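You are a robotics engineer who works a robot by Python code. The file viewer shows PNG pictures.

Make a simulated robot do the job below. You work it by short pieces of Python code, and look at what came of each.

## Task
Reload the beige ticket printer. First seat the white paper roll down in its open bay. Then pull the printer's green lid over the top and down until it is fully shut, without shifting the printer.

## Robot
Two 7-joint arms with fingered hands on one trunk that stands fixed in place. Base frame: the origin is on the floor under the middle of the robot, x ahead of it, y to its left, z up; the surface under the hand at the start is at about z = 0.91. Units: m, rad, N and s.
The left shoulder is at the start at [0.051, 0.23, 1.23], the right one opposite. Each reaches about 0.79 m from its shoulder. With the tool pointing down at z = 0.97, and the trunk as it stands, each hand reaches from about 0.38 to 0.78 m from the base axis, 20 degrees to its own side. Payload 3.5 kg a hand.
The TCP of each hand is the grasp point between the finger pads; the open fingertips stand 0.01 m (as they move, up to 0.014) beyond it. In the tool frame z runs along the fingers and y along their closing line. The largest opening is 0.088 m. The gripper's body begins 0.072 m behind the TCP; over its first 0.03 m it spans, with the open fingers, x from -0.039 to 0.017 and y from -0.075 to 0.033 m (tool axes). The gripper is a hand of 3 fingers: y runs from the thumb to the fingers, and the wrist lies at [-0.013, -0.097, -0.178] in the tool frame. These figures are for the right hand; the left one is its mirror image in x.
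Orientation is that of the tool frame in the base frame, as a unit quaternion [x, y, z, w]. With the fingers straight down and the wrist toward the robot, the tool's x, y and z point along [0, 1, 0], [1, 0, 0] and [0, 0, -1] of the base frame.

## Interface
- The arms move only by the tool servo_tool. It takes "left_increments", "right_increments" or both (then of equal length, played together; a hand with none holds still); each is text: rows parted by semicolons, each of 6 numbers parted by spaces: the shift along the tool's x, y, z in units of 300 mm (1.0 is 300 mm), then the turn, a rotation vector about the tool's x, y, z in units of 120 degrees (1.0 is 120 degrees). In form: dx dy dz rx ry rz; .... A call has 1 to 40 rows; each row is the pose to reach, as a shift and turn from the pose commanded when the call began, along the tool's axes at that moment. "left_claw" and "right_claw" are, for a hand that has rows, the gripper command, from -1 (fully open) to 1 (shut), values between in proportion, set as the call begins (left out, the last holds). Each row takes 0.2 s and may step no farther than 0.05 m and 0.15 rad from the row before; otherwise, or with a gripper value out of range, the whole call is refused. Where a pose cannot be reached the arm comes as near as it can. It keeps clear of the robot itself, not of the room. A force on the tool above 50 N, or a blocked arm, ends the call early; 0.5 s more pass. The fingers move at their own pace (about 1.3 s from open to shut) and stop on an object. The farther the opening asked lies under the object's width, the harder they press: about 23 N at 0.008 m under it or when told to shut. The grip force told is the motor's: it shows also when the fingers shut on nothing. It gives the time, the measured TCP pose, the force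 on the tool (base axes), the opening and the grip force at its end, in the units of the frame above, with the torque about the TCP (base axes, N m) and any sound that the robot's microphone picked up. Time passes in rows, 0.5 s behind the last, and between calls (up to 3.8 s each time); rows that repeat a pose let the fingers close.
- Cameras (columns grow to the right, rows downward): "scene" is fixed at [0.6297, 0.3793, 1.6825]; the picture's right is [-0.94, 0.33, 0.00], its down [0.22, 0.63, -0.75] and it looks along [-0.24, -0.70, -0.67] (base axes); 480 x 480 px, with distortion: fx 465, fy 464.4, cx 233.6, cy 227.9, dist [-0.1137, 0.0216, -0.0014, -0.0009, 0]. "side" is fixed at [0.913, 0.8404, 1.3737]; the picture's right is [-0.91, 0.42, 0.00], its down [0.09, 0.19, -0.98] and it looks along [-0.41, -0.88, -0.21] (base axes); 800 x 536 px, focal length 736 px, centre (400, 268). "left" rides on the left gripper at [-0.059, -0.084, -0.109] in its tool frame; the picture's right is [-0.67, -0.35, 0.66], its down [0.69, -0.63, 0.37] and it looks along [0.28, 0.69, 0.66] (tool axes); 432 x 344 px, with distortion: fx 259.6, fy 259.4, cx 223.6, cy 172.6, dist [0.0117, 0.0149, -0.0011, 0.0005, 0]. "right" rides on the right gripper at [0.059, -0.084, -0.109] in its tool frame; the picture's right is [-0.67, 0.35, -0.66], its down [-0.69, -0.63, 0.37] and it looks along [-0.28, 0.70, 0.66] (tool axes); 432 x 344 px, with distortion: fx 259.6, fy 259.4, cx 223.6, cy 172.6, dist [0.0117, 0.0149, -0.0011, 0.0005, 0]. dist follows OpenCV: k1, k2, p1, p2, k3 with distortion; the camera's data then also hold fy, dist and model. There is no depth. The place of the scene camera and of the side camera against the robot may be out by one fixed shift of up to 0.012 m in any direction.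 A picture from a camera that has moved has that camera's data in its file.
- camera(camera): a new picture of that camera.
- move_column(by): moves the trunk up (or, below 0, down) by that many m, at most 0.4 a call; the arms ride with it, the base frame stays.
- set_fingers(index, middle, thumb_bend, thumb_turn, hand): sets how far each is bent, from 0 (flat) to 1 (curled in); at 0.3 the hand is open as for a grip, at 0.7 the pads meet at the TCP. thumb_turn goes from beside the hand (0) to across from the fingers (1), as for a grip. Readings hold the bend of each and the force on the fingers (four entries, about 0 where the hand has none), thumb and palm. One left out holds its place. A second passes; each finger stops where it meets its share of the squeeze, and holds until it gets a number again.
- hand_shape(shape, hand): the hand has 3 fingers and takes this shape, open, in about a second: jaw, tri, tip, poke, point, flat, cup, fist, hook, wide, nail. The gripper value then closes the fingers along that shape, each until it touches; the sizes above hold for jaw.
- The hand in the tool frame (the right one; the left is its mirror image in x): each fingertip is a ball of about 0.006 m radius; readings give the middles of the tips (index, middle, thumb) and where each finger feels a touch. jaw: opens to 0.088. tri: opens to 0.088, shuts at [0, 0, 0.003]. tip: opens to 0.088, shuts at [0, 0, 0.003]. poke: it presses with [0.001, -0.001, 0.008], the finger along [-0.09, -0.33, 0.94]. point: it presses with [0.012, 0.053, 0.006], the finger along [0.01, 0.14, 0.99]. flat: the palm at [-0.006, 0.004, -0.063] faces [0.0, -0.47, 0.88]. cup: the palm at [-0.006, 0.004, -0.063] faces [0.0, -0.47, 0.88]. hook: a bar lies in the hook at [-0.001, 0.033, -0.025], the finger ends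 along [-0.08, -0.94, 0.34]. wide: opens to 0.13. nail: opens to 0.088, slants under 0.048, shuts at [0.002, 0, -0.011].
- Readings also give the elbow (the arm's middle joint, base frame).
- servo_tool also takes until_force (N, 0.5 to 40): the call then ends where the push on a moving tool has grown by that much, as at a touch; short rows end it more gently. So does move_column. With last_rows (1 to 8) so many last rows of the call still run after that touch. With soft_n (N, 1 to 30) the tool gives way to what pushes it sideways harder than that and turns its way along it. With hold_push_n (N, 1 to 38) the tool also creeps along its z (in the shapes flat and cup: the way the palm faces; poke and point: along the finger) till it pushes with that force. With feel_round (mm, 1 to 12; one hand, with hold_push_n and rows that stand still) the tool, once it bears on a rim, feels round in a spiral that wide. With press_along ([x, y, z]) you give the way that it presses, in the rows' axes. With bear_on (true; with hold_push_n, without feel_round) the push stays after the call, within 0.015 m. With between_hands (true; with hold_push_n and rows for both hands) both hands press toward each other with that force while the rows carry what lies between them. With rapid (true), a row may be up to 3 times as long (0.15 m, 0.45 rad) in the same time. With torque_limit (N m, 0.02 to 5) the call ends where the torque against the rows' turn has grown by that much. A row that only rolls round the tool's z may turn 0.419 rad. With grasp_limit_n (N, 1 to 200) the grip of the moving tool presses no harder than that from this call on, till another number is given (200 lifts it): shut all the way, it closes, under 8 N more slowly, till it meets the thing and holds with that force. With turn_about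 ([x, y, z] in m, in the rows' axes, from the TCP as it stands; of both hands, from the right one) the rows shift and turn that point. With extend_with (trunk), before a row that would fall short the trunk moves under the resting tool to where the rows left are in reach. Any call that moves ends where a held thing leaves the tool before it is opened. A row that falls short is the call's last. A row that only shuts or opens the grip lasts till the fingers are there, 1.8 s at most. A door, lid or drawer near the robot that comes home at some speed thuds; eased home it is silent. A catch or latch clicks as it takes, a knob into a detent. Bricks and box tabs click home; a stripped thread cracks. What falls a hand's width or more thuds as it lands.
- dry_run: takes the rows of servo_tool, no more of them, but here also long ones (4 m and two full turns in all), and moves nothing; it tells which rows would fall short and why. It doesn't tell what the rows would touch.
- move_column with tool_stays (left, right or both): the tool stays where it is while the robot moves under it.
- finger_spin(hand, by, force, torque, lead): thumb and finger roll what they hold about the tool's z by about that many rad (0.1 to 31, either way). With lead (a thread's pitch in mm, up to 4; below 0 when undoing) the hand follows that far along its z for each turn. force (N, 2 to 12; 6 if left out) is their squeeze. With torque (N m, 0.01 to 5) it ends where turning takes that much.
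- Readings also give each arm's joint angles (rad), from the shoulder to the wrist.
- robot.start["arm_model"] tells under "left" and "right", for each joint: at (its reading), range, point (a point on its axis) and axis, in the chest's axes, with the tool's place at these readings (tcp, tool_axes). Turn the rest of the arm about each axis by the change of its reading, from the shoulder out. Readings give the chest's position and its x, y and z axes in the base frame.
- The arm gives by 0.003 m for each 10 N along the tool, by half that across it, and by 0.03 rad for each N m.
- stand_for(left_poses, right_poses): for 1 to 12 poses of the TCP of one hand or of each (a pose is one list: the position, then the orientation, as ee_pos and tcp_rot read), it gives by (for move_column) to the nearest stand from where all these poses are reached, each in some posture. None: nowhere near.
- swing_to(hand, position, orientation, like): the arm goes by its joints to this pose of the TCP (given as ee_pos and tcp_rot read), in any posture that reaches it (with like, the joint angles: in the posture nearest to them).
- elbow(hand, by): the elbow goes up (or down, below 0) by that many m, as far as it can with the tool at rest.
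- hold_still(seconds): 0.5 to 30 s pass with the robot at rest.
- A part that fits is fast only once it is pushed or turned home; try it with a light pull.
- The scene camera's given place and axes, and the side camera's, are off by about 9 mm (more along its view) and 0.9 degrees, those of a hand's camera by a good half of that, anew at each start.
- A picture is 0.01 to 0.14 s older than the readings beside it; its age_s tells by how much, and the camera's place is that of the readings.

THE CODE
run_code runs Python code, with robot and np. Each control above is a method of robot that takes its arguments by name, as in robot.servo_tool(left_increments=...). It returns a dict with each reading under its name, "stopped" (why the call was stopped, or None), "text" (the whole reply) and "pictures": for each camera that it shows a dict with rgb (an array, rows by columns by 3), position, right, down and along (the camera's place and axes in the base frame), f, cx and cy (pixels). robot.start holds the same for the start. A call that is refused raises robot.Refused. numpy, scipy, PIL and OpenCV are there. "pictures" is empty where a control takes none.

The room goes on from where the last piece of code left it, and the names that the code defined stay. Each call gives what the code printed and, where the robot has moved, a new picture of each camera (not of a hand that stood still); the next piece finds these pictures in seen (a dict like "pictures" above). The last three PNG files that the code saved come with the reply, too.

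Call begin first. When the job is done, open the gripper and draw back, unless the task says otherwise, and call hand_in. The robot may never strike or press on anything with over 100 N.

Request:
begin()

```text
The code runs in /workdir/runs/start0.
time_s: 0.0
left_ee_pos: [0.4035, -0.0398, 1.3129]
left_tcp_rot: [0.707, 0.707, 0.0, -0.002]
left_force: [0.0, 0.3, -0.5]
left_moment: [0.03, 0.01, 0.01]
left_finger_gap: 0.0878
left_gripper_force: 0.0
left_shape: jaw
left_bend: [0.3, 0.3, 0.3, 0.97]
left_finger forces: [0.0, 0.0, 0.0, 0.1, 0.0, 0.1]
left_fingertips: [[-0.0052, 0.0487, 0.0023], [0.0089, 0.0504, 0.003], [-0.0002, -0.0504, 0.0012]]
left_joint angles: [2.471, 0.716, -1.456, 1.627, 2.374, -1.85, 2.025]
left_elbow: [0.2445, 0.2541, 1.458]
right_ee_pos: [0.4004, -0.3918, 1.2527]
right_tcp_rot: [0.706, 0.708, 0.0, -0.002]
right_force: [-0.2, -0.2, 0.0]
right_moment: [-0.03, 0.05, 0.02]
right_finger_gap: 0.0877
right_gripper_force: 0.1
right_shape: jaw
right_bend: [0.3, 0.3, 0.3, 0.97]
right_finger forces: [0.1, 0.0, 0.1, 0.0, 0.0, 0.0]
right_fingertips: [[0.0051, 0.0486, 0.002], [-0.0097, 0.0502, 0.0029], [-0.0008, -0.0492, 0.0004]]
right_joint angles: [0.321, 1.878, 0.367, 1.911, 2.292, -1.719, 1.051]
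right_elbow: [0.0745, -0.523, 1.3031]
trunk travel left (down, up): [-0.275, 0.18]
chest position: [-0.0025, -0.0015, 1.1997]
chest axes: [[0.9961, 0.0005, -0.0886], [-0.0004, 1.0, 0.0016], [0.0886, -0.0015, 0.9961]]
at 0 s; pictures: scene, right, left, side
```

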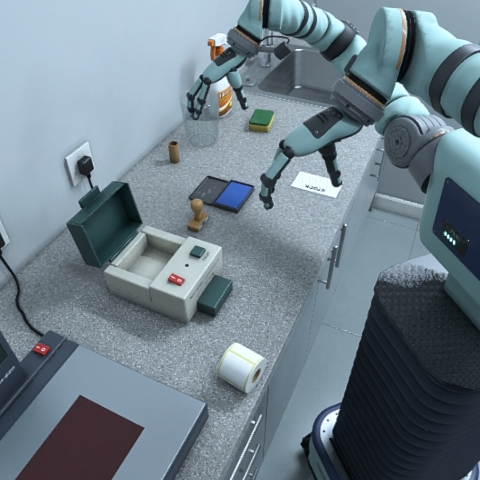

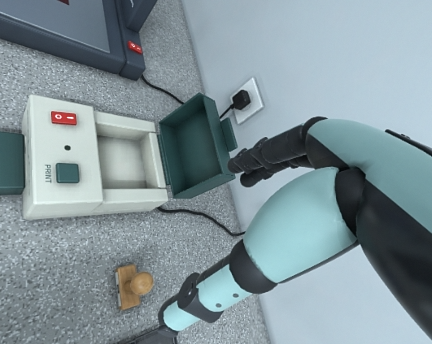

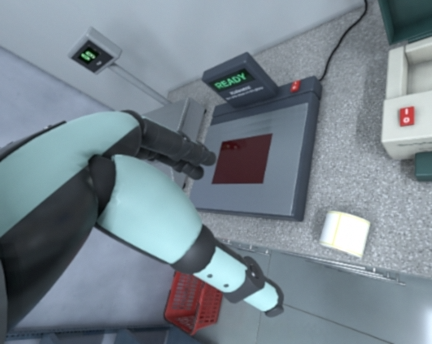

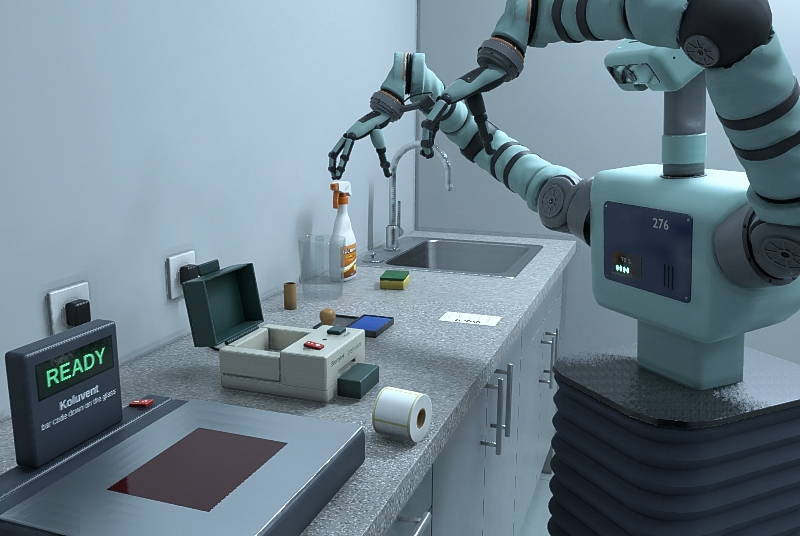

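```python
import numpy as np, cv2
from PIL import Image
S=robot.start
print(S.keys())
for k,p in S['pictures'].items():
    print(k,{a:(b if a!='rgb' else b.shape) for a,b in p.items()})
print(S['arm_model'])
def save(p,name,box=None,s=3):
    im=Image.fromarray(np.asarray(p['rgb']).astype(np.uint8))
    if box: im=im.crop(box)
    im=im.resize((int(im.width*s),int(im.height*s)),Image.BICUBIC); im.save(name)
P0=S['pictures']
save(P0['scene'],'a.png',(40,150,300,410),4)
save(P0['side'],'b.png',(160,230,460,460),4)
save(P0['right'],'c.png',(0,60,280,260),4)
```

```text
dict_keys(['stopped', 'text', 'time_s', 'left_ee_pos', 'left_tcp_rot', 'left_force', 'left_moment', 'left_finger_gap', 'left_gripper_force', 'left_shape', 'left_bend', 'left_finger forces', 'left_fingertips', 'left_joint angles', 'left_elbow', 'right_ee_pos', 'right_tcp_rot', 'right_force', 'right_moment', 'right_finger_gap', 'right_gripper_force', 'right_shape', 'right_bend', 'right_finger forces', 'right_fingertips', 'right_joint angles', 'right_elbow', 'trunk travel left (down, up)', 'chest position', 'chest axes', 'pictures', 'arm_model'])
scene {'position': array([0.6297, 0.3793, 1.6825]), 'right': array([-0.945,  0.327,  0.   ]), 'down': array([ 0.2178,  0.6297, -0.7457]), 'along': array([-0.2438, -0.7047, -0.6663]), 'f': 465.0, 'cx': 233.6, 'cy': 227.9, 'fy': 464.4, 'dist': array([-0.1137,  0.0216, -0.0014, -0.0009,  0.    ]), 'model': 'radial', 'age_s': 0.1, 'rgb': (480, 480, 3)}
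right {'position': array([ 0.3177, -0.3342,  1.3614]), 'right': array([ 0.3506, -0.669 ,  0.6555]), 'down': array([-0.6277, -0.6873, -0.3657]), 'along': array([ 0.6951, -0.2832, -0.6607]), 'f': 259.6, 'cx': 223.6, 'cy': 172.6, 'fy': 259.4, 'dist': array([ 0.0117,  0.0149, -0.0011,  0.0005,  0.    ]), 'model': 'radial', 'age_s': 0.046, 'rgb': (344, 432, 3)}
left {'position': array([ 0.3198, -0.0982,  1.4242]), 'right': array([-0.3501, -0.6694, -0.6553]), 'down': array([-0.63  ,  0.6859, -0.3642]), 'along': array([ 0.6932,  0.2853, -0.6618]), 'f': 259.6, 'cx': 223.6, 'cy': 172.6, 'fy': 259.4, 'dist': array([ 0.0117,  0.0149, -0.0011,  0.0005,  0.    ]), 'model': 'radial', 'age_s': 0.045, 'rgb': (344, 432, 3)}
side {'position': array([0.913 , 0.8404, 1.3737]), 'right': array([-0.9056,  0.4241,  0.    ]), 'down': array([ 0.091 ,  0.1943, -0.9767]), 'along': array([-0.4142, -0.8845, -0.2146]), 'f': 736.3, 'cx': 400.0, 'cy': 268.0, 'age_s': 0.112, 'rgb': (536, 800, 3)}
{'left': {'at': [2.47121, 0.71646, -1.45473, 1.62717, 2.37382, -1.84953, 2.02493], 'range': [[-1.15192, 2.96706], [-0.40143, 2.56563], [-2.56563, 2.56563], [0.03491, 2.51327], [-2.86234, 2.86234], [-2.86234, 2.86234], [-3.00197, 3.00197]], 'point': [[0.0376, 0.1749, 0.0008], [0.0499, 0.2319, 0.0346], [0.1011, 0.2477, 0.1074], [0.2251, 0.2564, 0.28], [0.2533, 0.1693, 0.3086], [0.2779, -0.0232, 0.3198], [0.3148, -0.0233, 0.279]], 'axis': [[0.0004, -0.9558, -0.294], [-0.7848, -0.1825, 0.5923], [-0.5666, -0.1758, -0.805], [0.8086, 0.0694, -0.5843], [-0.1264, 0.9903, -0.0574], [-0.9126, 0.3798, -0.1516], [-0.6706, 0.0017, 0.7418]], 'slides': [False, False, False, False, False, False, False], 'tcp': [0.3902, -0.0363, 0.1513], 'tool_axes': [[0.0003, 1.0, -0.0021], [0.996, -0.0001, 0.0891], [0.0891, -0.0021, -0.996]]},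 'right': {'at': [0.32149, 1.87815, 0.36634, 1.91096, 2.29109, -1.71897, 1.04982], 'range': [[-1.15192, 2.96706], [-0.40143, 2.56563], [-2.56563, 2.56563], [0.03491, 2.51327], [-2.86234, 2.86234], [-2.86234, 2.86234], [-3.00197, 3.00197]], 'point': [[0.0376, -0.1711, 0.0013], [0.0438, -0.2382, 0.0024], [0.0436, -0.3243, 0.0298], [0.0652, -0.5196, 0.1114], [0.1392, -0.4981, 0.1686], [0.2808, -0.4013, 0.2601], [0.3177, -0.4014, 0.2193]], 'axis': [[-0.0007, -0.9549, 0.297], [-0.9482, -0.0937, -0.3035], [-0.003, -0.9528, 0.3037], [-0.6362, 0.2361, 0.7345], [0.7283, 0.498, 0.4707], [0.8934, -0.4289, 0.134], [0.6709, -0.0003, -0.7415]], 'slides': [False, False, False, False, False, False, False], 'tcp': [0.3932, -0.3888, 0.0916], 'tool_axes': [[-0.002, 1.0, -0.0023], [0.996, 0.0022, 0.0895], [0.0895, -0.0021, -0.996]]}}
at 0 s; pictures: a.png, b.png, c.png
```

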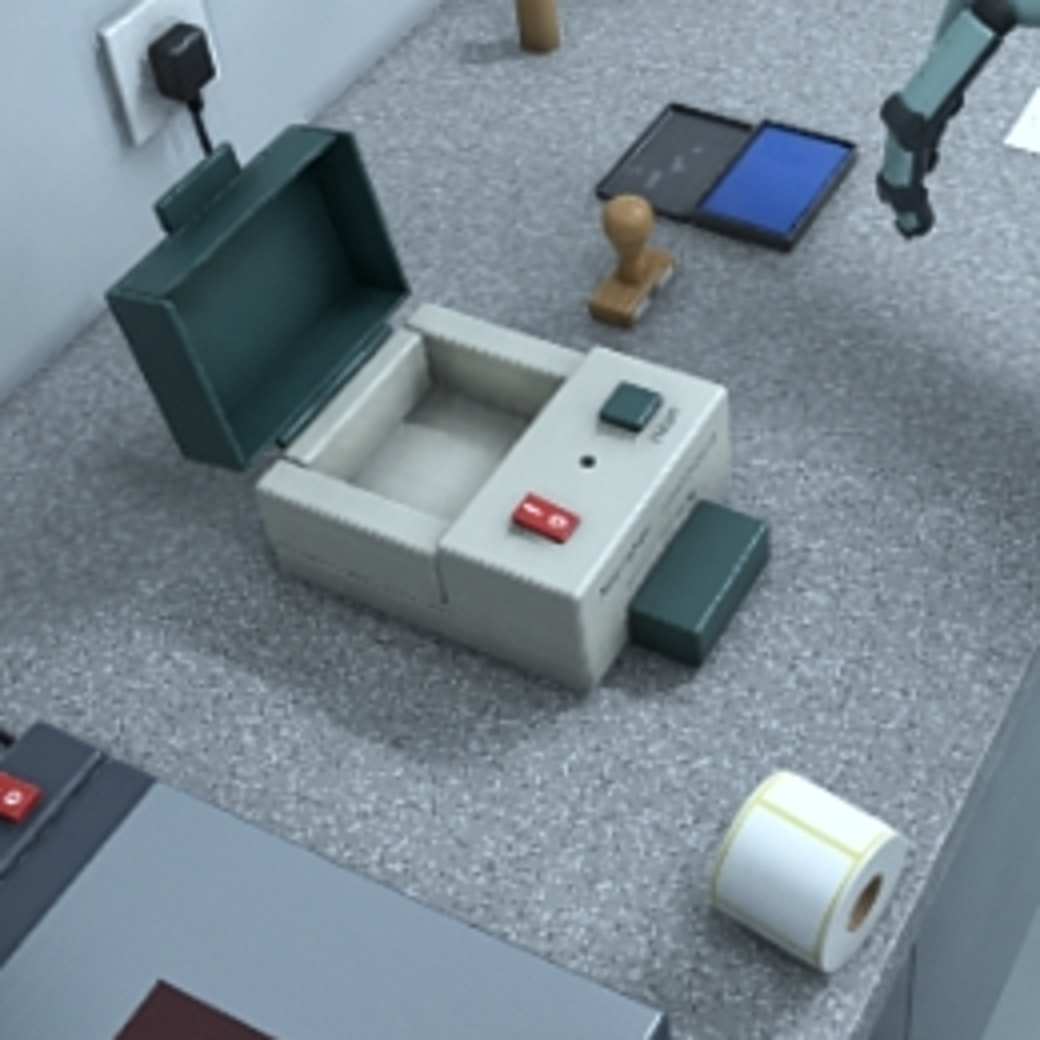

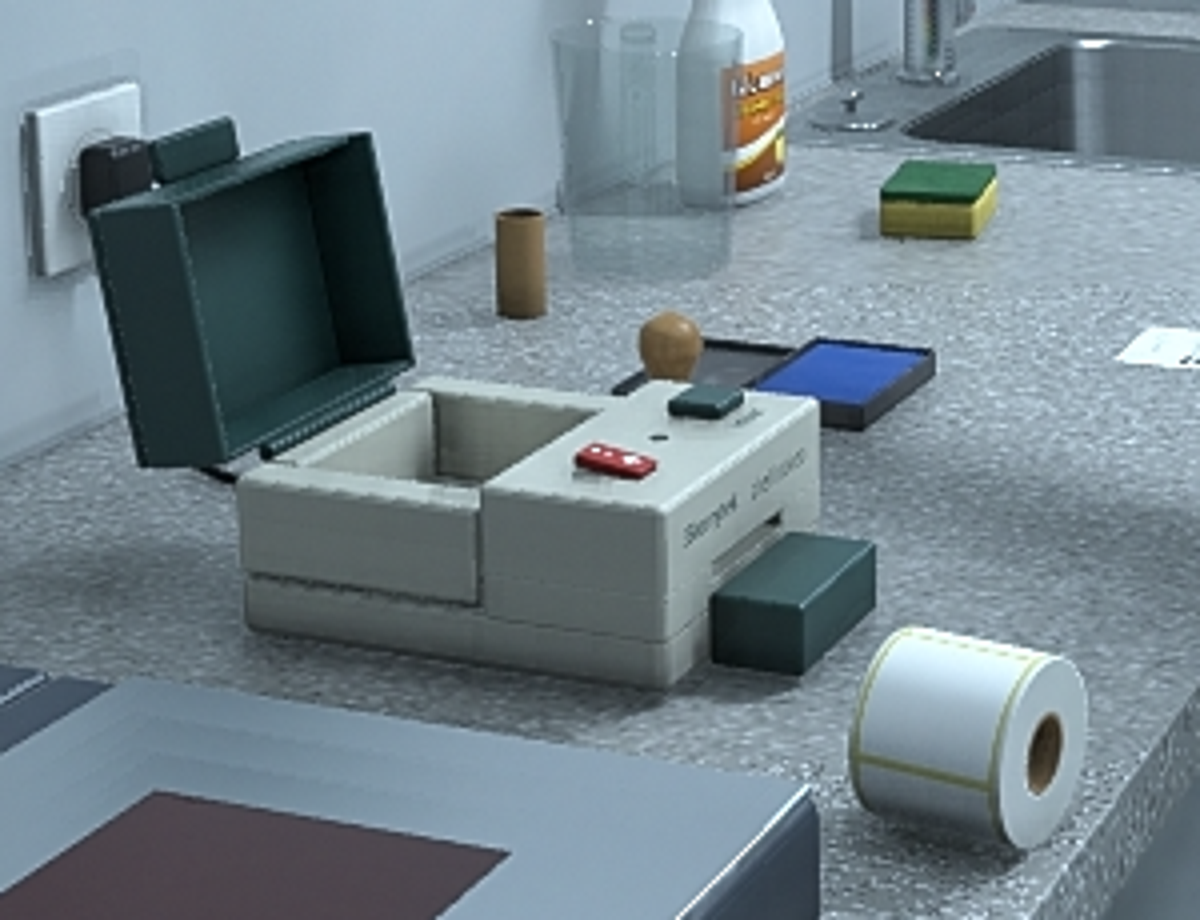

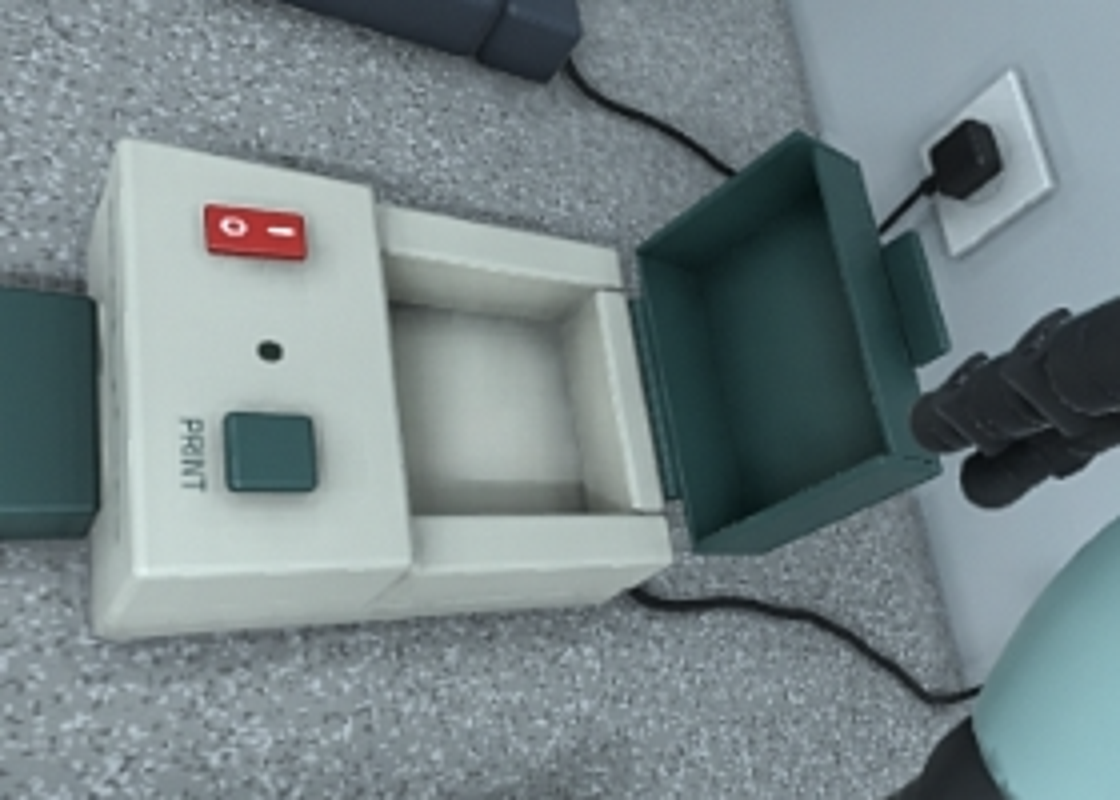

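```python
from scipy.spatial.transform import Rotation as R
from scipy.optimize import least_squares
np.set_printoptions(precision=4,suppress=True,linewidth=160)
def KD(p):
    K=np.array([[p['f'],0,p['cx']],[0,p.get('fy',p['f']),p['cy']],[0,0,1.]])
    return K,np.array(p.get('dist',np.zeros(5)),float)
def RC(p):
    M=np.array([p['right'],p['down'],p['along']]).T
    u,s,v=np.linalg.svd(M); return u@v
def ray(p,uv):
    K,D=KD(p)
    n=cv2.undistortPoints(np.array([[uv]],float),K,D)[0,0]
    d=RC(p)@np.array([n[0],n[1],1.]); return np.array(p['position']),d/np.linalg.norm(d)
def proj(p,X):
    K,D=KD(p); X=np.atleast_2d(X).astype(float)
    Xc=(X-p['position'])@RC(p)
    return cv2.projectPoints(Xc,np.zeros(3),np.zeros(3),K,D)[0][:,0]
def onz(p,uv,z):
    o,d=ray(p,uv); return o+d*(z-o[2])/d[2]
def tri(obs):
    A=np.zeros((3,3));b=np.zeros(3)
    rs=[ray(p,uv) for p,uv in obs]
    for o,d in rs:
        M=np.eye(3)-np.outer(d,d);A+=M;b+=M@o
    X=np.linalg.solve(A,b)
    return X,[float(np.linalg.norm(np.cross(X-o,d))) for o,d in rs]
def un(uv,box,s): return ((uv[0]+.5)/s-.5+box[0],(uv[1]+.5)/s-.5+box[1])
pts={'A':((583,598),(665,510),(122,142)),'B':((724,388),(817,399),(136,575)),'C':((441,543),(484,487),(372,187)),
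'D':((597,349),(655,381),(410,566)),'E':((258,487),(238,480),(617,250)),'F':((425,304),(425,377),(668,517)),
'LED':((587,461),(658,437),(270,351)),'lid+rimtop':((165,303),(178,208),(808,137)),'lid+outtop':((108,293),(90,213),(857,163)),
'lid-rimtop':((350,133),(370,133),(892,455)),'lid+rimbot':((243,468),(222,462),(638,250)),'lid-rimbot':((410,292),(414,362),(695,552)),
'bay-rear':((421,337),(432,393),(633,511)),'bay+rear':((320,473),(303,467),(597,291)),'bay-front':((563,381),(603,410),(412,517)),
'Abot':((587,690),(668,687),None),'Ebot':((275,568),(246,628),None),'tab+':((155,208),(152,143),(917,230)),'tab-':((229,143),(231,117),(948,350)),
'rollface':((866,902),(1044,753),None)}
obs0={}
for k,(a,b,c) in pts.items():
    o=[(P0['scene'],un(a,(40,150),4)),(P0['side'],un(b,(160,230),4))]
    if c: o.append((P0['right'],un(c,(0,60),4)))
    obs0[k]=o
    X,e=tri(o); print(k,X,np.round(e,4), tri(o[:2])[0])
save(P0['left'],'a.png',(280,0,432,300),4)
```

```text
A [ 0.542  -0.1901  0.992 ] [0.0114 0.0144 0.0036] [ 0.5412 -0.1987  0.987 ]
B [ 0.4342 -0.3001  0.9943] [0.0104 0.0133 0.0041] [ 0.4304 -0.3154  0.9859]
C [ 0.5993 -0.244   0.9929] [0.0111 0.0139 0.0041] [ 0.5985 -0.2558  0.9865]
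D [ 0.4897 -0.3544  0.9928] [0.0105 0.0133 0.004 ] [ 0.4876 -0.3674  0.9867]
E [ 0.6808 -0.3227  0.9815] [0.0108 0.0138 0.0046] [ 0.6812 -0.3338  0.9767]
F [ 0.576  -0.4186  0.9915] [0.0151 0.0146 0.0042] [ 0.5704 -0.4496  0.9757]
LED [ 0.5169 -0.2715  0.9953] [0.0104 0.0137 0.0046] [ 0.515  -0.285   0.9882]
lid+rimtop [ 0.6989 -0.3452  1.0942] [0.008  0.0094 0.0034] [ 0.6988 -0.3575  1.0897]
lid+outtop [ 0.7274 -0.3699  1.0876] [0.0093 0.0124 0.0058] [ 0.7282 -0.3832  1.0841]
lid-rimtop [ 0.5932 -0.4492  1.0973] [0.0101 0.0101 0.0024] [ 0.5905 -0.4671  1.0903]
lid+rimbot [ 0.6855 -0.3302  0.988 ] [0.0102 0.0137 0.0057] [ 0.686  -0.3444  0.9821]
lid-rimbot [ 0.5774 -0.4378  0.9894] [0.0105 0.013  0.0046] [ 0.5759 -0.4537  0.9828]
bay-rear [ 0.5774 -0.4067  0.9824] [0.0098 0.0134 0.0052] [ 0.5768 -0.4194  0.9776]
bay+rear [ 0.6514 -0.3282  0.9804] [0.0142 0.0154 0.0018] [ 0.6512 -0.3341  0.9776]
bay-front [ 0.5127 -0.3451  0.9837] [0.0114 0.0177 0.0078] [ 0.5124 -0.3589  0.9782]
Abot [ 0.5429 -0.1991  0.9134] [0.0111 0.0111] [ 0.5429 -0.1991  0.9134]
Ebot [ 0.6827 -0.333   0.9128] [0.0104 0.0104] [ 0.6827 -0.333   0.9128]
tab+ [ 0.6965 -0.4048  1.1076] [0.0087 0.011  0.0045] [ 0.6967 -0.4165  1.1046]
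tab- [ 0.6547 -0.4455  1.1082] [0.0091 0.0112 0.0049] [ 0.6542 -0.4606  1.1041]
rollface [ 0.4608 -0.0253  0.9407] [0.0131 0.0131] [ 0.4608 -0.0253  0.9407]
at 0 s; pictures: a.png
```

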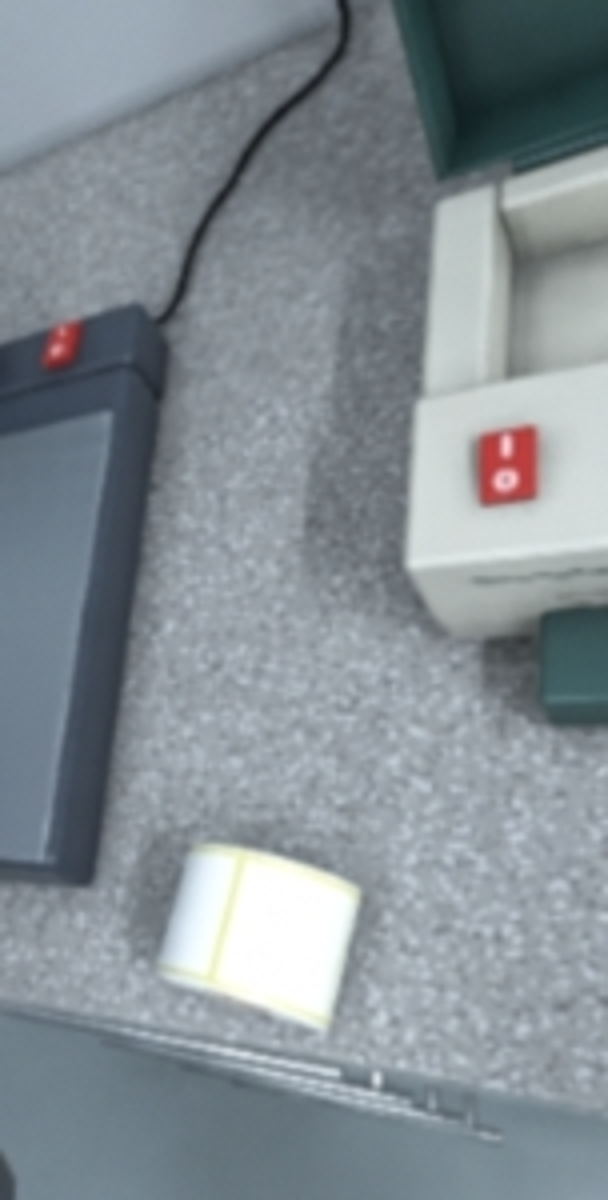

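```python
last=dict(S)
def upd(r):
    global last
    last={**last,**{k:v for k,v in r.items() if k!='pictures'}}
    return r
def pose(h):
    return np.array(last[h+'_ee_pos'],float),R.from_quat(last[h+'_tcp_rot'])
def down(yaw):
    a=np.radians(yaw); y=np.array([np.cos(a),np.sin(a),0]); z=np.array([0,0,-1.]); x=np.cross(y,z)
    return R.from_matrix(np.array([x,y,z]).T)
def fmt(rows): return '; '.join(' '.join('%.5f'%v for v in r) for r in rows)
def mkrows(h,poses,start=None):
    p0,R0=start or pose(h)
    return [list(R0.inv().apply(np.array(p)-p0)/0.3)+list((R0.inv()*Rr).as_rotvec()/np.radians(120)) for p,Rr in poses]
def interp(p0,R0,p1,R1,step=0.025,astep=0.1,ease=True):
    rv=(R0.inv()*R1).as_rotvec(); p1=np.array(p1,float)
    n=max(np.linalg.norm(p1-p0)/step,np.linalg.norm(rv)/astep,1)
    if ease:
        n=int(np.ceil(n))+2
        w=np.ones(n); w[0]=w[-1]=0.4
        t=np.cumsum(w)/w.sum()
    else:
        n=int(np.ceil(n)); t=np.arange(1,n+1)/n
    return [(p0+(p1-p0)*s,R0*R.from_rotvec(rv*s)) for s in t]
def show(r,h):
    p,Rr=pose(h); y=Rr.apply([0,1,0])
    print(h,'t',r.get('time_s'),'stop',r.get('stopped'),'p',p,'yaw %.1f'%np.degrees(np.arctan2(y[1],y[0])),'z',Rr.apply([0,0,1]),'F',last[h+'_force'],'gap',last[h+'_finger_gap'],'grip',last[h+'_gripper_force'])
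def go(h,p1,R1=None,step=0.025,astep=0.1,**kw):
    p0,R0=pose(h); R1=R0 if R1 is None else R1
    ps=interp(p0,R0,p1,R1,step,astep)
    while ps:
        r=upd(robot.servo_tool(**{h+'_increments':fmt(mkrows(h,ps[:40]))},**kw)); ps=ps[40:]
        if r['stopped']: break
    show(r,h); return r
def dry(h,poses):
    r=robot.dry_run(**{h+'_increments':fmt(mkrows(h,poses))}); print(r['text']); return r
views=[]
def snap(c):
    r=robot.camera(camera=c); p=r['pictures'][c]
    v=dict(p); v['cam']=c
    for h in ('left','right'):
        v[h+'_pose']=pose(h); v[h+'_tips']=np.array(last[h+'_fingertips'])
    views.append(v); return v
for c in P0:
    v=dict(P0[c]); v['cam']=c
    for h in ('left','right'):
        v[h+'_pose']=pose(h); v[h+'_tips']=np.array(last[h+'_fingertips'])
    views.append(v)
dry('left',[([0.40,0.10,1.28],down(-30)),([0.36,0.20,1.25],down(-50))])
r=go('left',[0.42,0.06,1.22],down(-25)); print(r['text'])
v=snap('left'); save(v,'a.png',None,2)
snap('scene');snap('side')
```

```text
every row is in reach
left fingertips at the last pose, as now bent (base frame): [[0.386, 0.16, 1.249], [0.397, 0.168, 1.248], [0.326, 0.239, 1.25]]
left t 2.7 stop None p [0.4198 0.0605 1.2216] yaw -24.9 z [ 0.0011 -0.0017 -1.    ] F [-0.7, -0.4, 0.0] gap 0.0878 grip 0.0
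time_s: 2.7
left_ee_pos: [0.4198, 0.0605, 1.2216]
left_tcp_rot: [0.843, 0.538, 0.0, 0.001]
left_force: [-0.7, -0.4, 0.0]
left_moment: [0.02, 0.04, 0.0]
left_finger_gap: 0.0878
left_gripper_force: 0.0
left_shape: jaw
left_bend: [0.3, 0.3, 0.3, 0.97]
left_finger forces: [0.0, 0.0, 0.0, 0.0, 0.1, 0.1]
left_fingertips: [[-0.0052, 0.0487, 0.0023], [0.0089, 0.0504, 0.003], [-0.0002, -0.0504, 0.0012]]
left_joint angles: [2.016, 1.114, -1.248, 2.065, 2.04, -1.541, 1.504]
left_elbow: [0.2711, 0.3928, 1.3649]
right_ee_pos: [0.4004, -0.392, 1.2527]
right_tcp_rot: [0.706, 0.708, 0.0, -0.002]
right_force: [0.5, -0.7, 0.4]
right_moment: [-0.01, 0.0, -0.02]
right_finger_gap: 0.0878
right_gripper_force: 0.0
right_shape: jaw
right_bend: [0.3, 0.3, 0.3, 0.97]
right_finger forces: [0.0, 0.0, 0.0, 0.0, 0.0, 0.0]
right_fingertips: [[0.0051, 0.0486, 0.002], [-0.0097, 0.0502, 0.0029], [-0.0008, -0.0492, 0.0004]]
right_joint angles: [0.321, 1.874, 0.368, 1.909, 2.292, -1.723, 1.049]
right_elbow: [0.0744, -0.5219, 1.3036]
left joints allow a turn about the tool's z of: [1.571, -1.571]
trunk travel left (down, up): [-0.275, 0.18]
chest position: [-0.0019, -0.0018, 1.1993]
chest axes: [[0.9961, 0.0001, -0.0888], [0.0, 1.0, 0.001], [0.0888, -0.001, 0.9961]]
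at 3 s; pictures: scene, left, side, a.png
```

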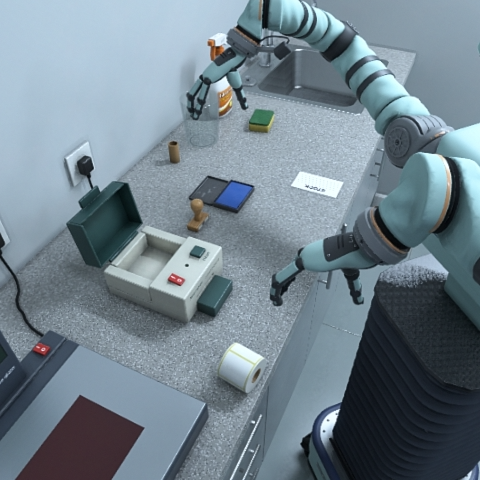

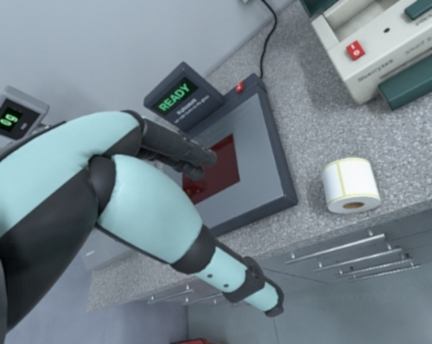

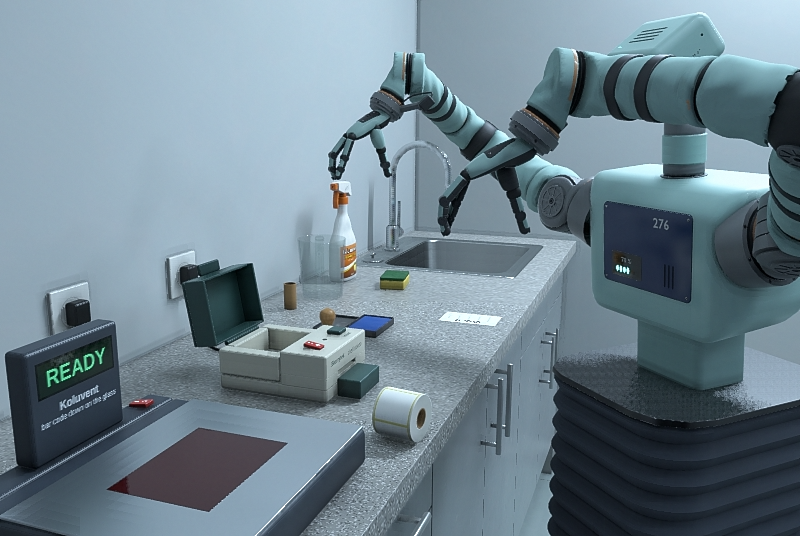

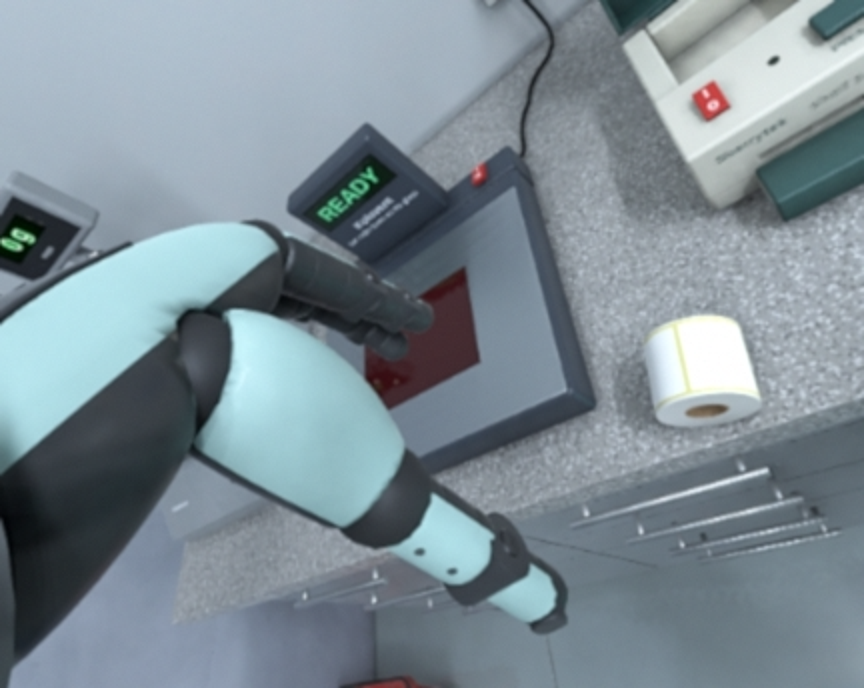

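```python
r=go('left',[0.40,0.16,1.22],down(-60))
v=snap('left'); save(v,'a.png',None,2)
s1=snap('scene');s2=snap('side')
def crop(p,box,s): 
    im=Image.fromarray(np.asarray(p['rgb']).astype(np.uint8)).crop(box); return np.array(im.resize((int(im.width*s),int(im.height*s)),Image.BICUBIC))
Image.fromarray(np.vstack([np.hstack([crop(p,(360,375,440,455),6) for p in (P0['side'],s2)]),np.hstack([crop(p,(202,328,282,408),6) for p in (P0['scene'],s1)])])).save('b.png')
```

```text
left t 5.1 stop None p [0.3995 0.1628 1.2175] yaw -60.2 z [ 0.004  -0.0072 -1.    ] F [-0.5, 0.0, 0.0] gap 0.0878 grip 0.0
at 5 s; pictures: scene, left, side, a.png, b.png
```

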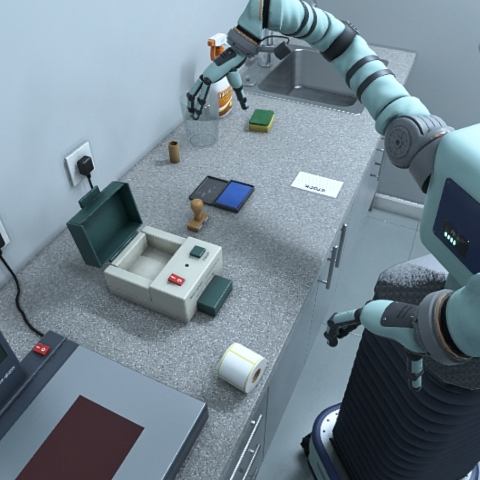

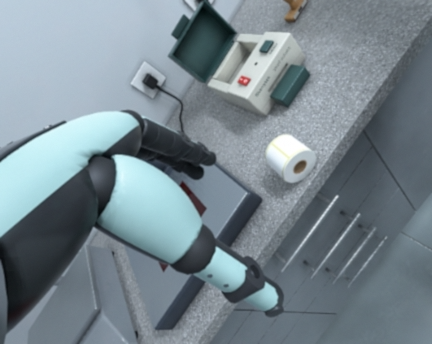

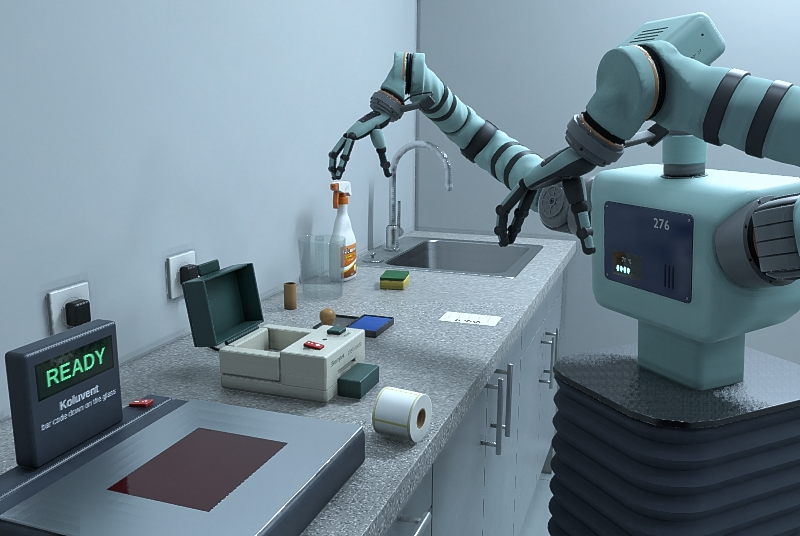

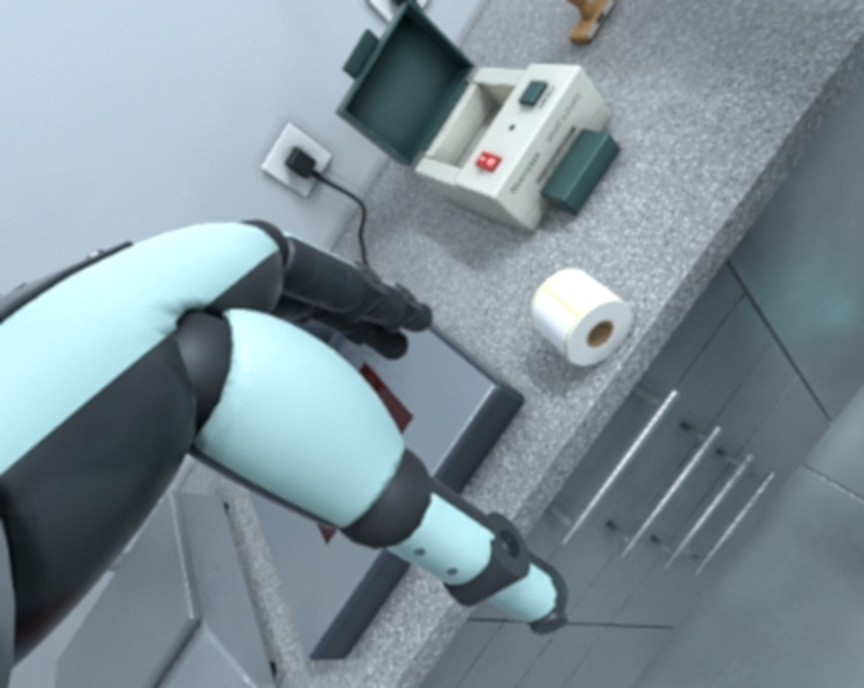

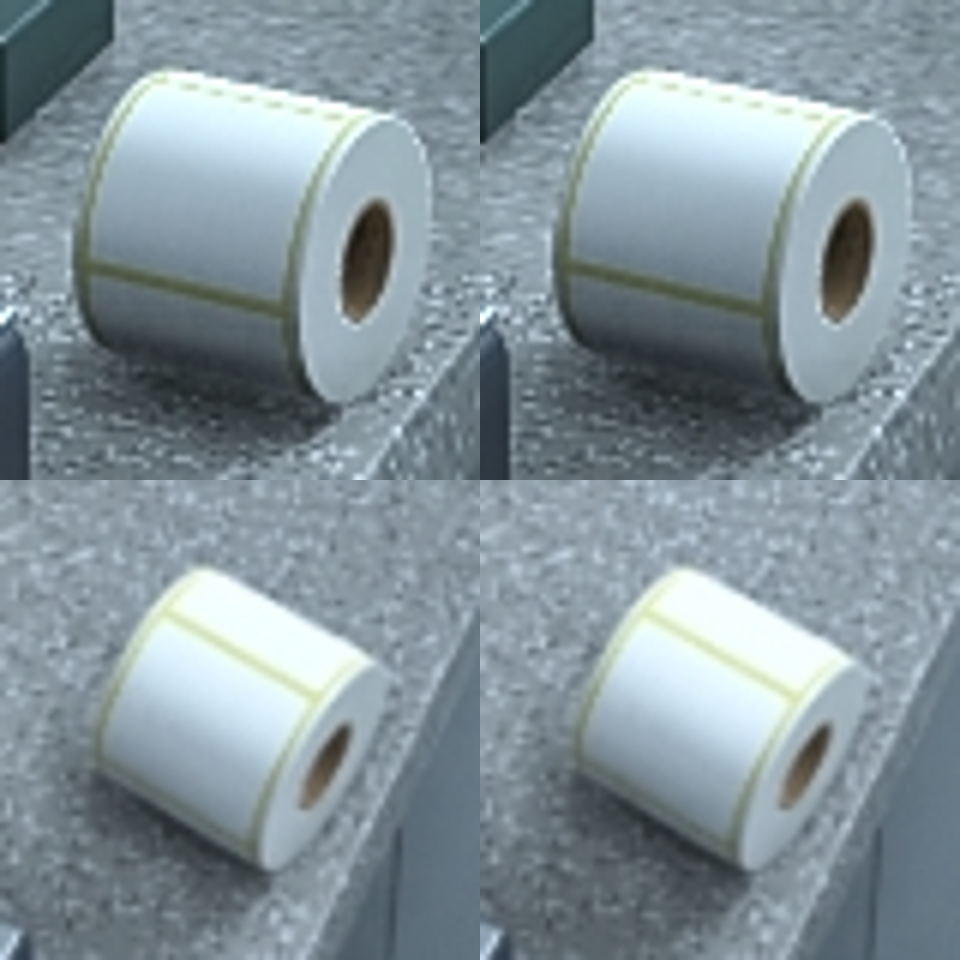

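```python
dry('right',[([0.48,-0.045,1.15],down(-44)),([0.48,-0.045,0.95],down(-44)),([0.48,-0.045,1.12],down(-44)),([0.58,-0.33,1.12],down(46)),([0.58,-0.33,0.98],down(46))])
r=go('right',[0.55,-0.40,1.22],down(46))
v=snap('right'); save(v,'a.png',None,2.5); print(len(views)-1)
snap('scene');snap('side')
r=go('right',[0.50,-0.36,1.17],down(15))
v=snap('right'); save(v,'b.png',None,2.5); print(len(views)-1)
snap('scene');snap('side')
r=go('right',[0.48,-0.30,1.17],down(-20))
v=snap('right'); save(v,'c.png',None,2.5); print(len(views)-1)
snap('scene');snap('side')
```

```text
every row is in reach
right fingertips at the last pose, as now bent (base frame): [[0.61, -0.292, 0.98], [0.621, -0.301, 0.979], [0.545, -0.367, 0.981]]
right t 8.9 stop None p [ 0.5477 -0.4016  1.223 ] yaw 45.6 z [ 0.0063 -0.0004 -1.    ] F [-0.2, 0.4, -0.5] gap 0.0878 grip 0.0
10
right t 10.9 stop None p [ 0.4991 -0.3599  1.1691] yaw 15.4 z [-0.0024 -0.0032 -1.    ] F [0.5, 0.1, -0.7] gap 0.0878 grip 0.0
13
right t 12.9 stop None p [ 0.4823 -0.2996  1.1697] yaw -20.0 z [ 0.0011 -0.0016 -1.    ] F [0.3, 0.7, 0.2] gap 0.0878 grip 0.1
16
at 13 s; pictures: scene, right, side, a.png, b.png, c.png
```

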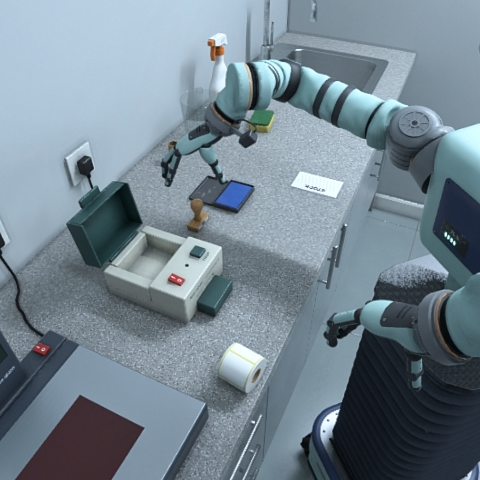

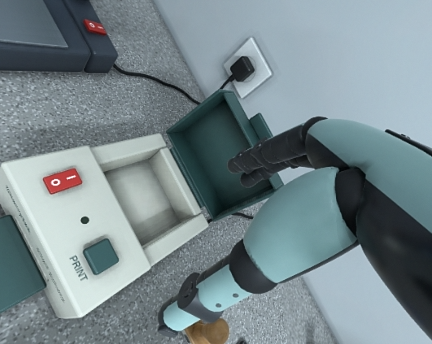

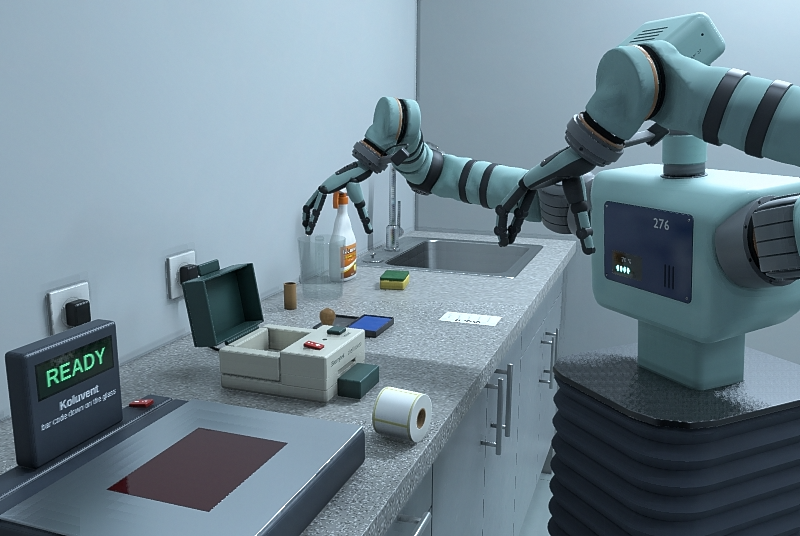

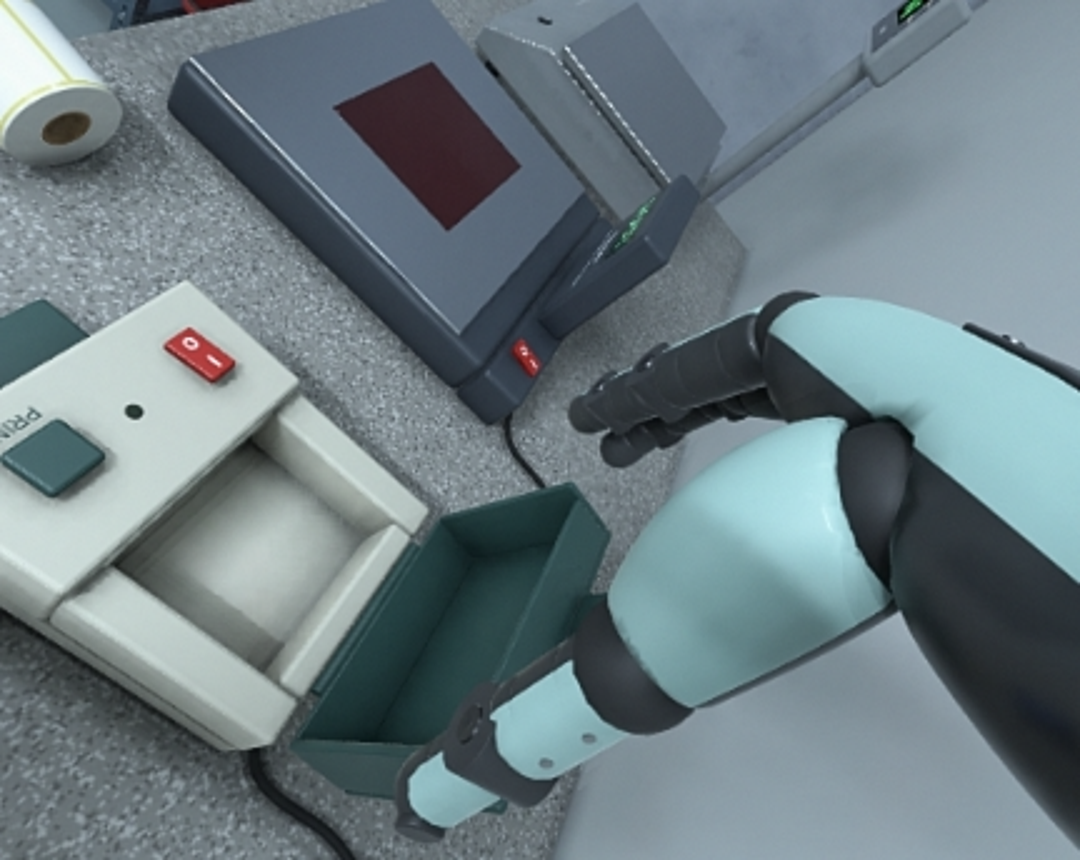

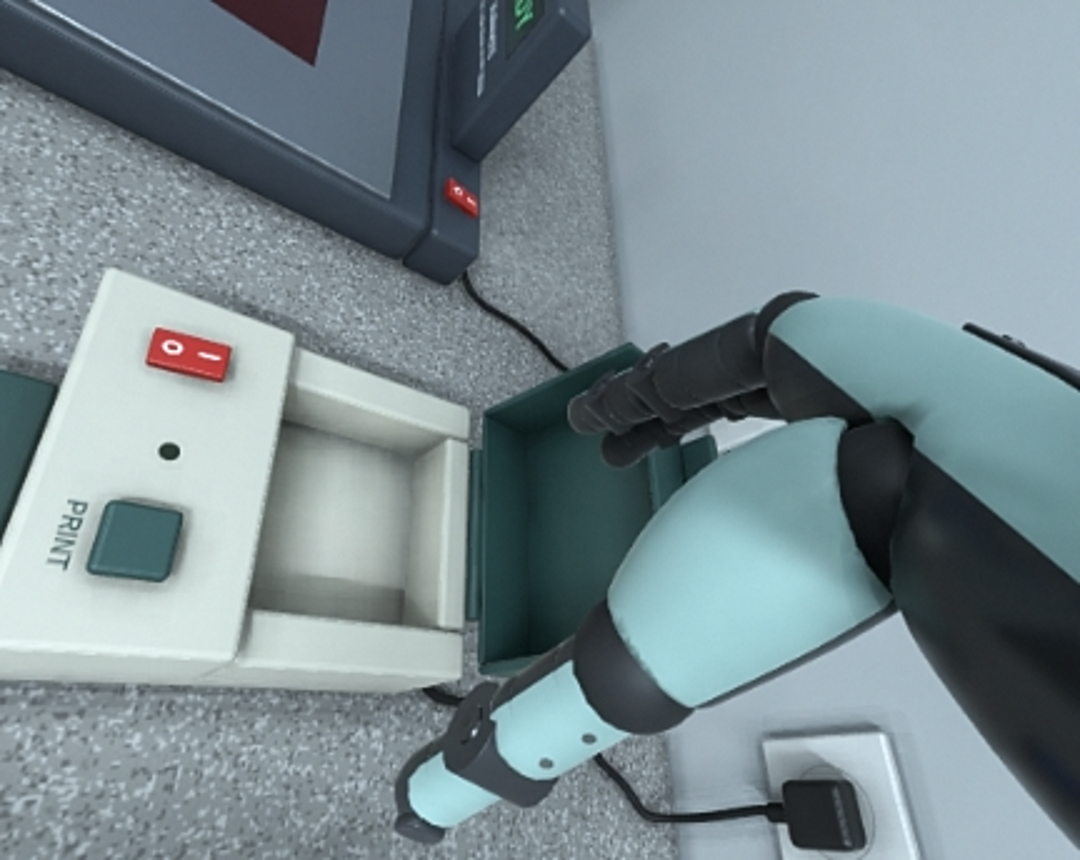

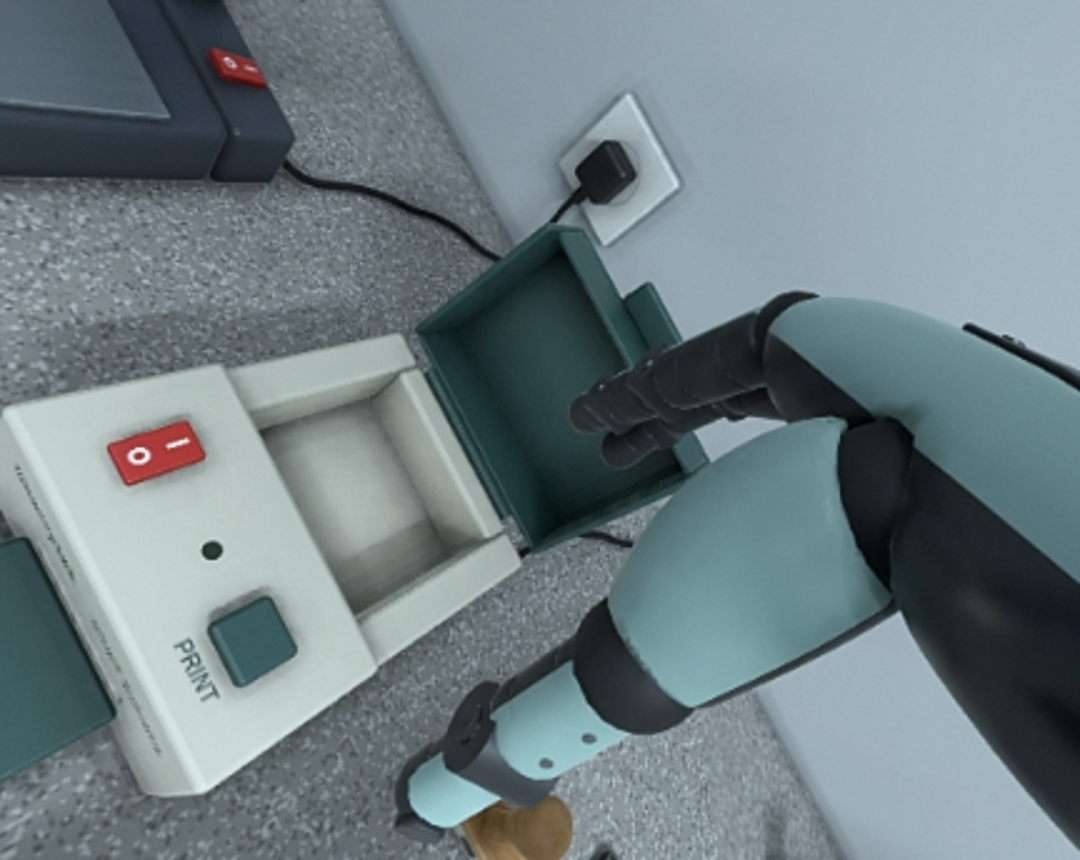

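```python
r=go('left',[0.42,0.30,1.22],down(-65))
v=snap('left'); print(len(views)-1)
r=go('right',[0.45,-0.18,1.12],down(5))
v=snap('right'); save(v,'a.png',None,2.5); print(len(views)-1)
snap('scene');snap('side')
r=go('right',[0.45,-0.09,1.10],down(-44))
v=snap('right'); save(v,'b.png',None,2.5); print(len(views)-1)
snap('scene');snap('side')
print(r['text'])
```

```text
left t 15.4 stop None p [0.4185 0.2943 1.2239] yaw -64.9 z [-0.0028  0.0035 -1.    ] F [0.5, -0.2, -0.8] gap 0.0878 grip 0.2
19
right t 18.2 stop None p [ 0.4506 -0.1798  1.1196] yaw 4.8 z [-0.0017  0.007  -1.    ] F [-0.3, 0.3, -0.4] gap 0.0878 grip 0.1
20
right t 20.9 stop None p [ 0.4472 -0.0886  1.1025] yaw -43.6 z [ 0.0005 -0.0063 -1.    ] F [-0.5, 0.4, -0.7] gap 0.0878 grip 0.1
23
time_s: 20.9
left_ee_pos: [0.4189, 0.2963, 1.2237]
left_tcp_rot: [0.976, 0.217, -0.001, -0.001]
left_force: [-0.7, 0.7, 0.8]
left_moment: [0.0, 0.03, -0.02]
left_finger_gap: 0.0878
left_gripper_force: 0.1
left_shape: jaw
left_bend: [0.3, 0.3, 0.3, 0.97]
left_finger forces: [0.1, 0.0, 0.0, 0.0, 0.0, 0.0]
left_fingertips: [[-0.0052, 0.0487, 0.0023], [0.0089, 0.0504, 0.003], [-0.0002, -0.0504, 0.0012]]
left_joint angles: [1.454, 1.667, -0.869, 1.799, 2.744, -1.627, -0.042]
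left_elbow: [0.15, 0.5073, 1.2981]
right_ee_pos: [0.4472, -0.0886, 1.1025]
right_tcp_rot: [0.919, 0.394, -0.001, 0.003]
right_force: [-0.5, 0.4, -0.7]
right_moment: [-0.03, 0.02, 0.01]
right_finger_gap: 0.0878
right_gripper_force: 0.1
right_shape: jaw
right_bend: [0.3, 0.3, 0.3, 0.97]
right_finger forces: [0.0, 0.0, 0.0, 0.0, 0.0, 0.1]
right_fingertips: [[0.0051, 0.0486, 0.002], [-0.0097, 0.0502, 0.0029], [-0.0008, -0.0492, 0.0004]]
right_joint angles: [2.049, 0.791, -1.616, 1.965, 2.196, -2.103, 3.012]
right_elbow: [0.3162, -0.3047, 1.3549]
right joints allow a turn about the tool's z of: [0.698, -3.142]
trunk travel left (down, up): [-0.275, 0.18]
chest position: [-0.0008, 0.0018, 1.1974]
chest axes: [[0.9959, -0.0001, -0.0906], [0.0, 1.0, -0.0013], [0.0906, 0.0013, 0.9959]]
at 21 s; pictures: scene, right, left, side, a.png, b.png
```

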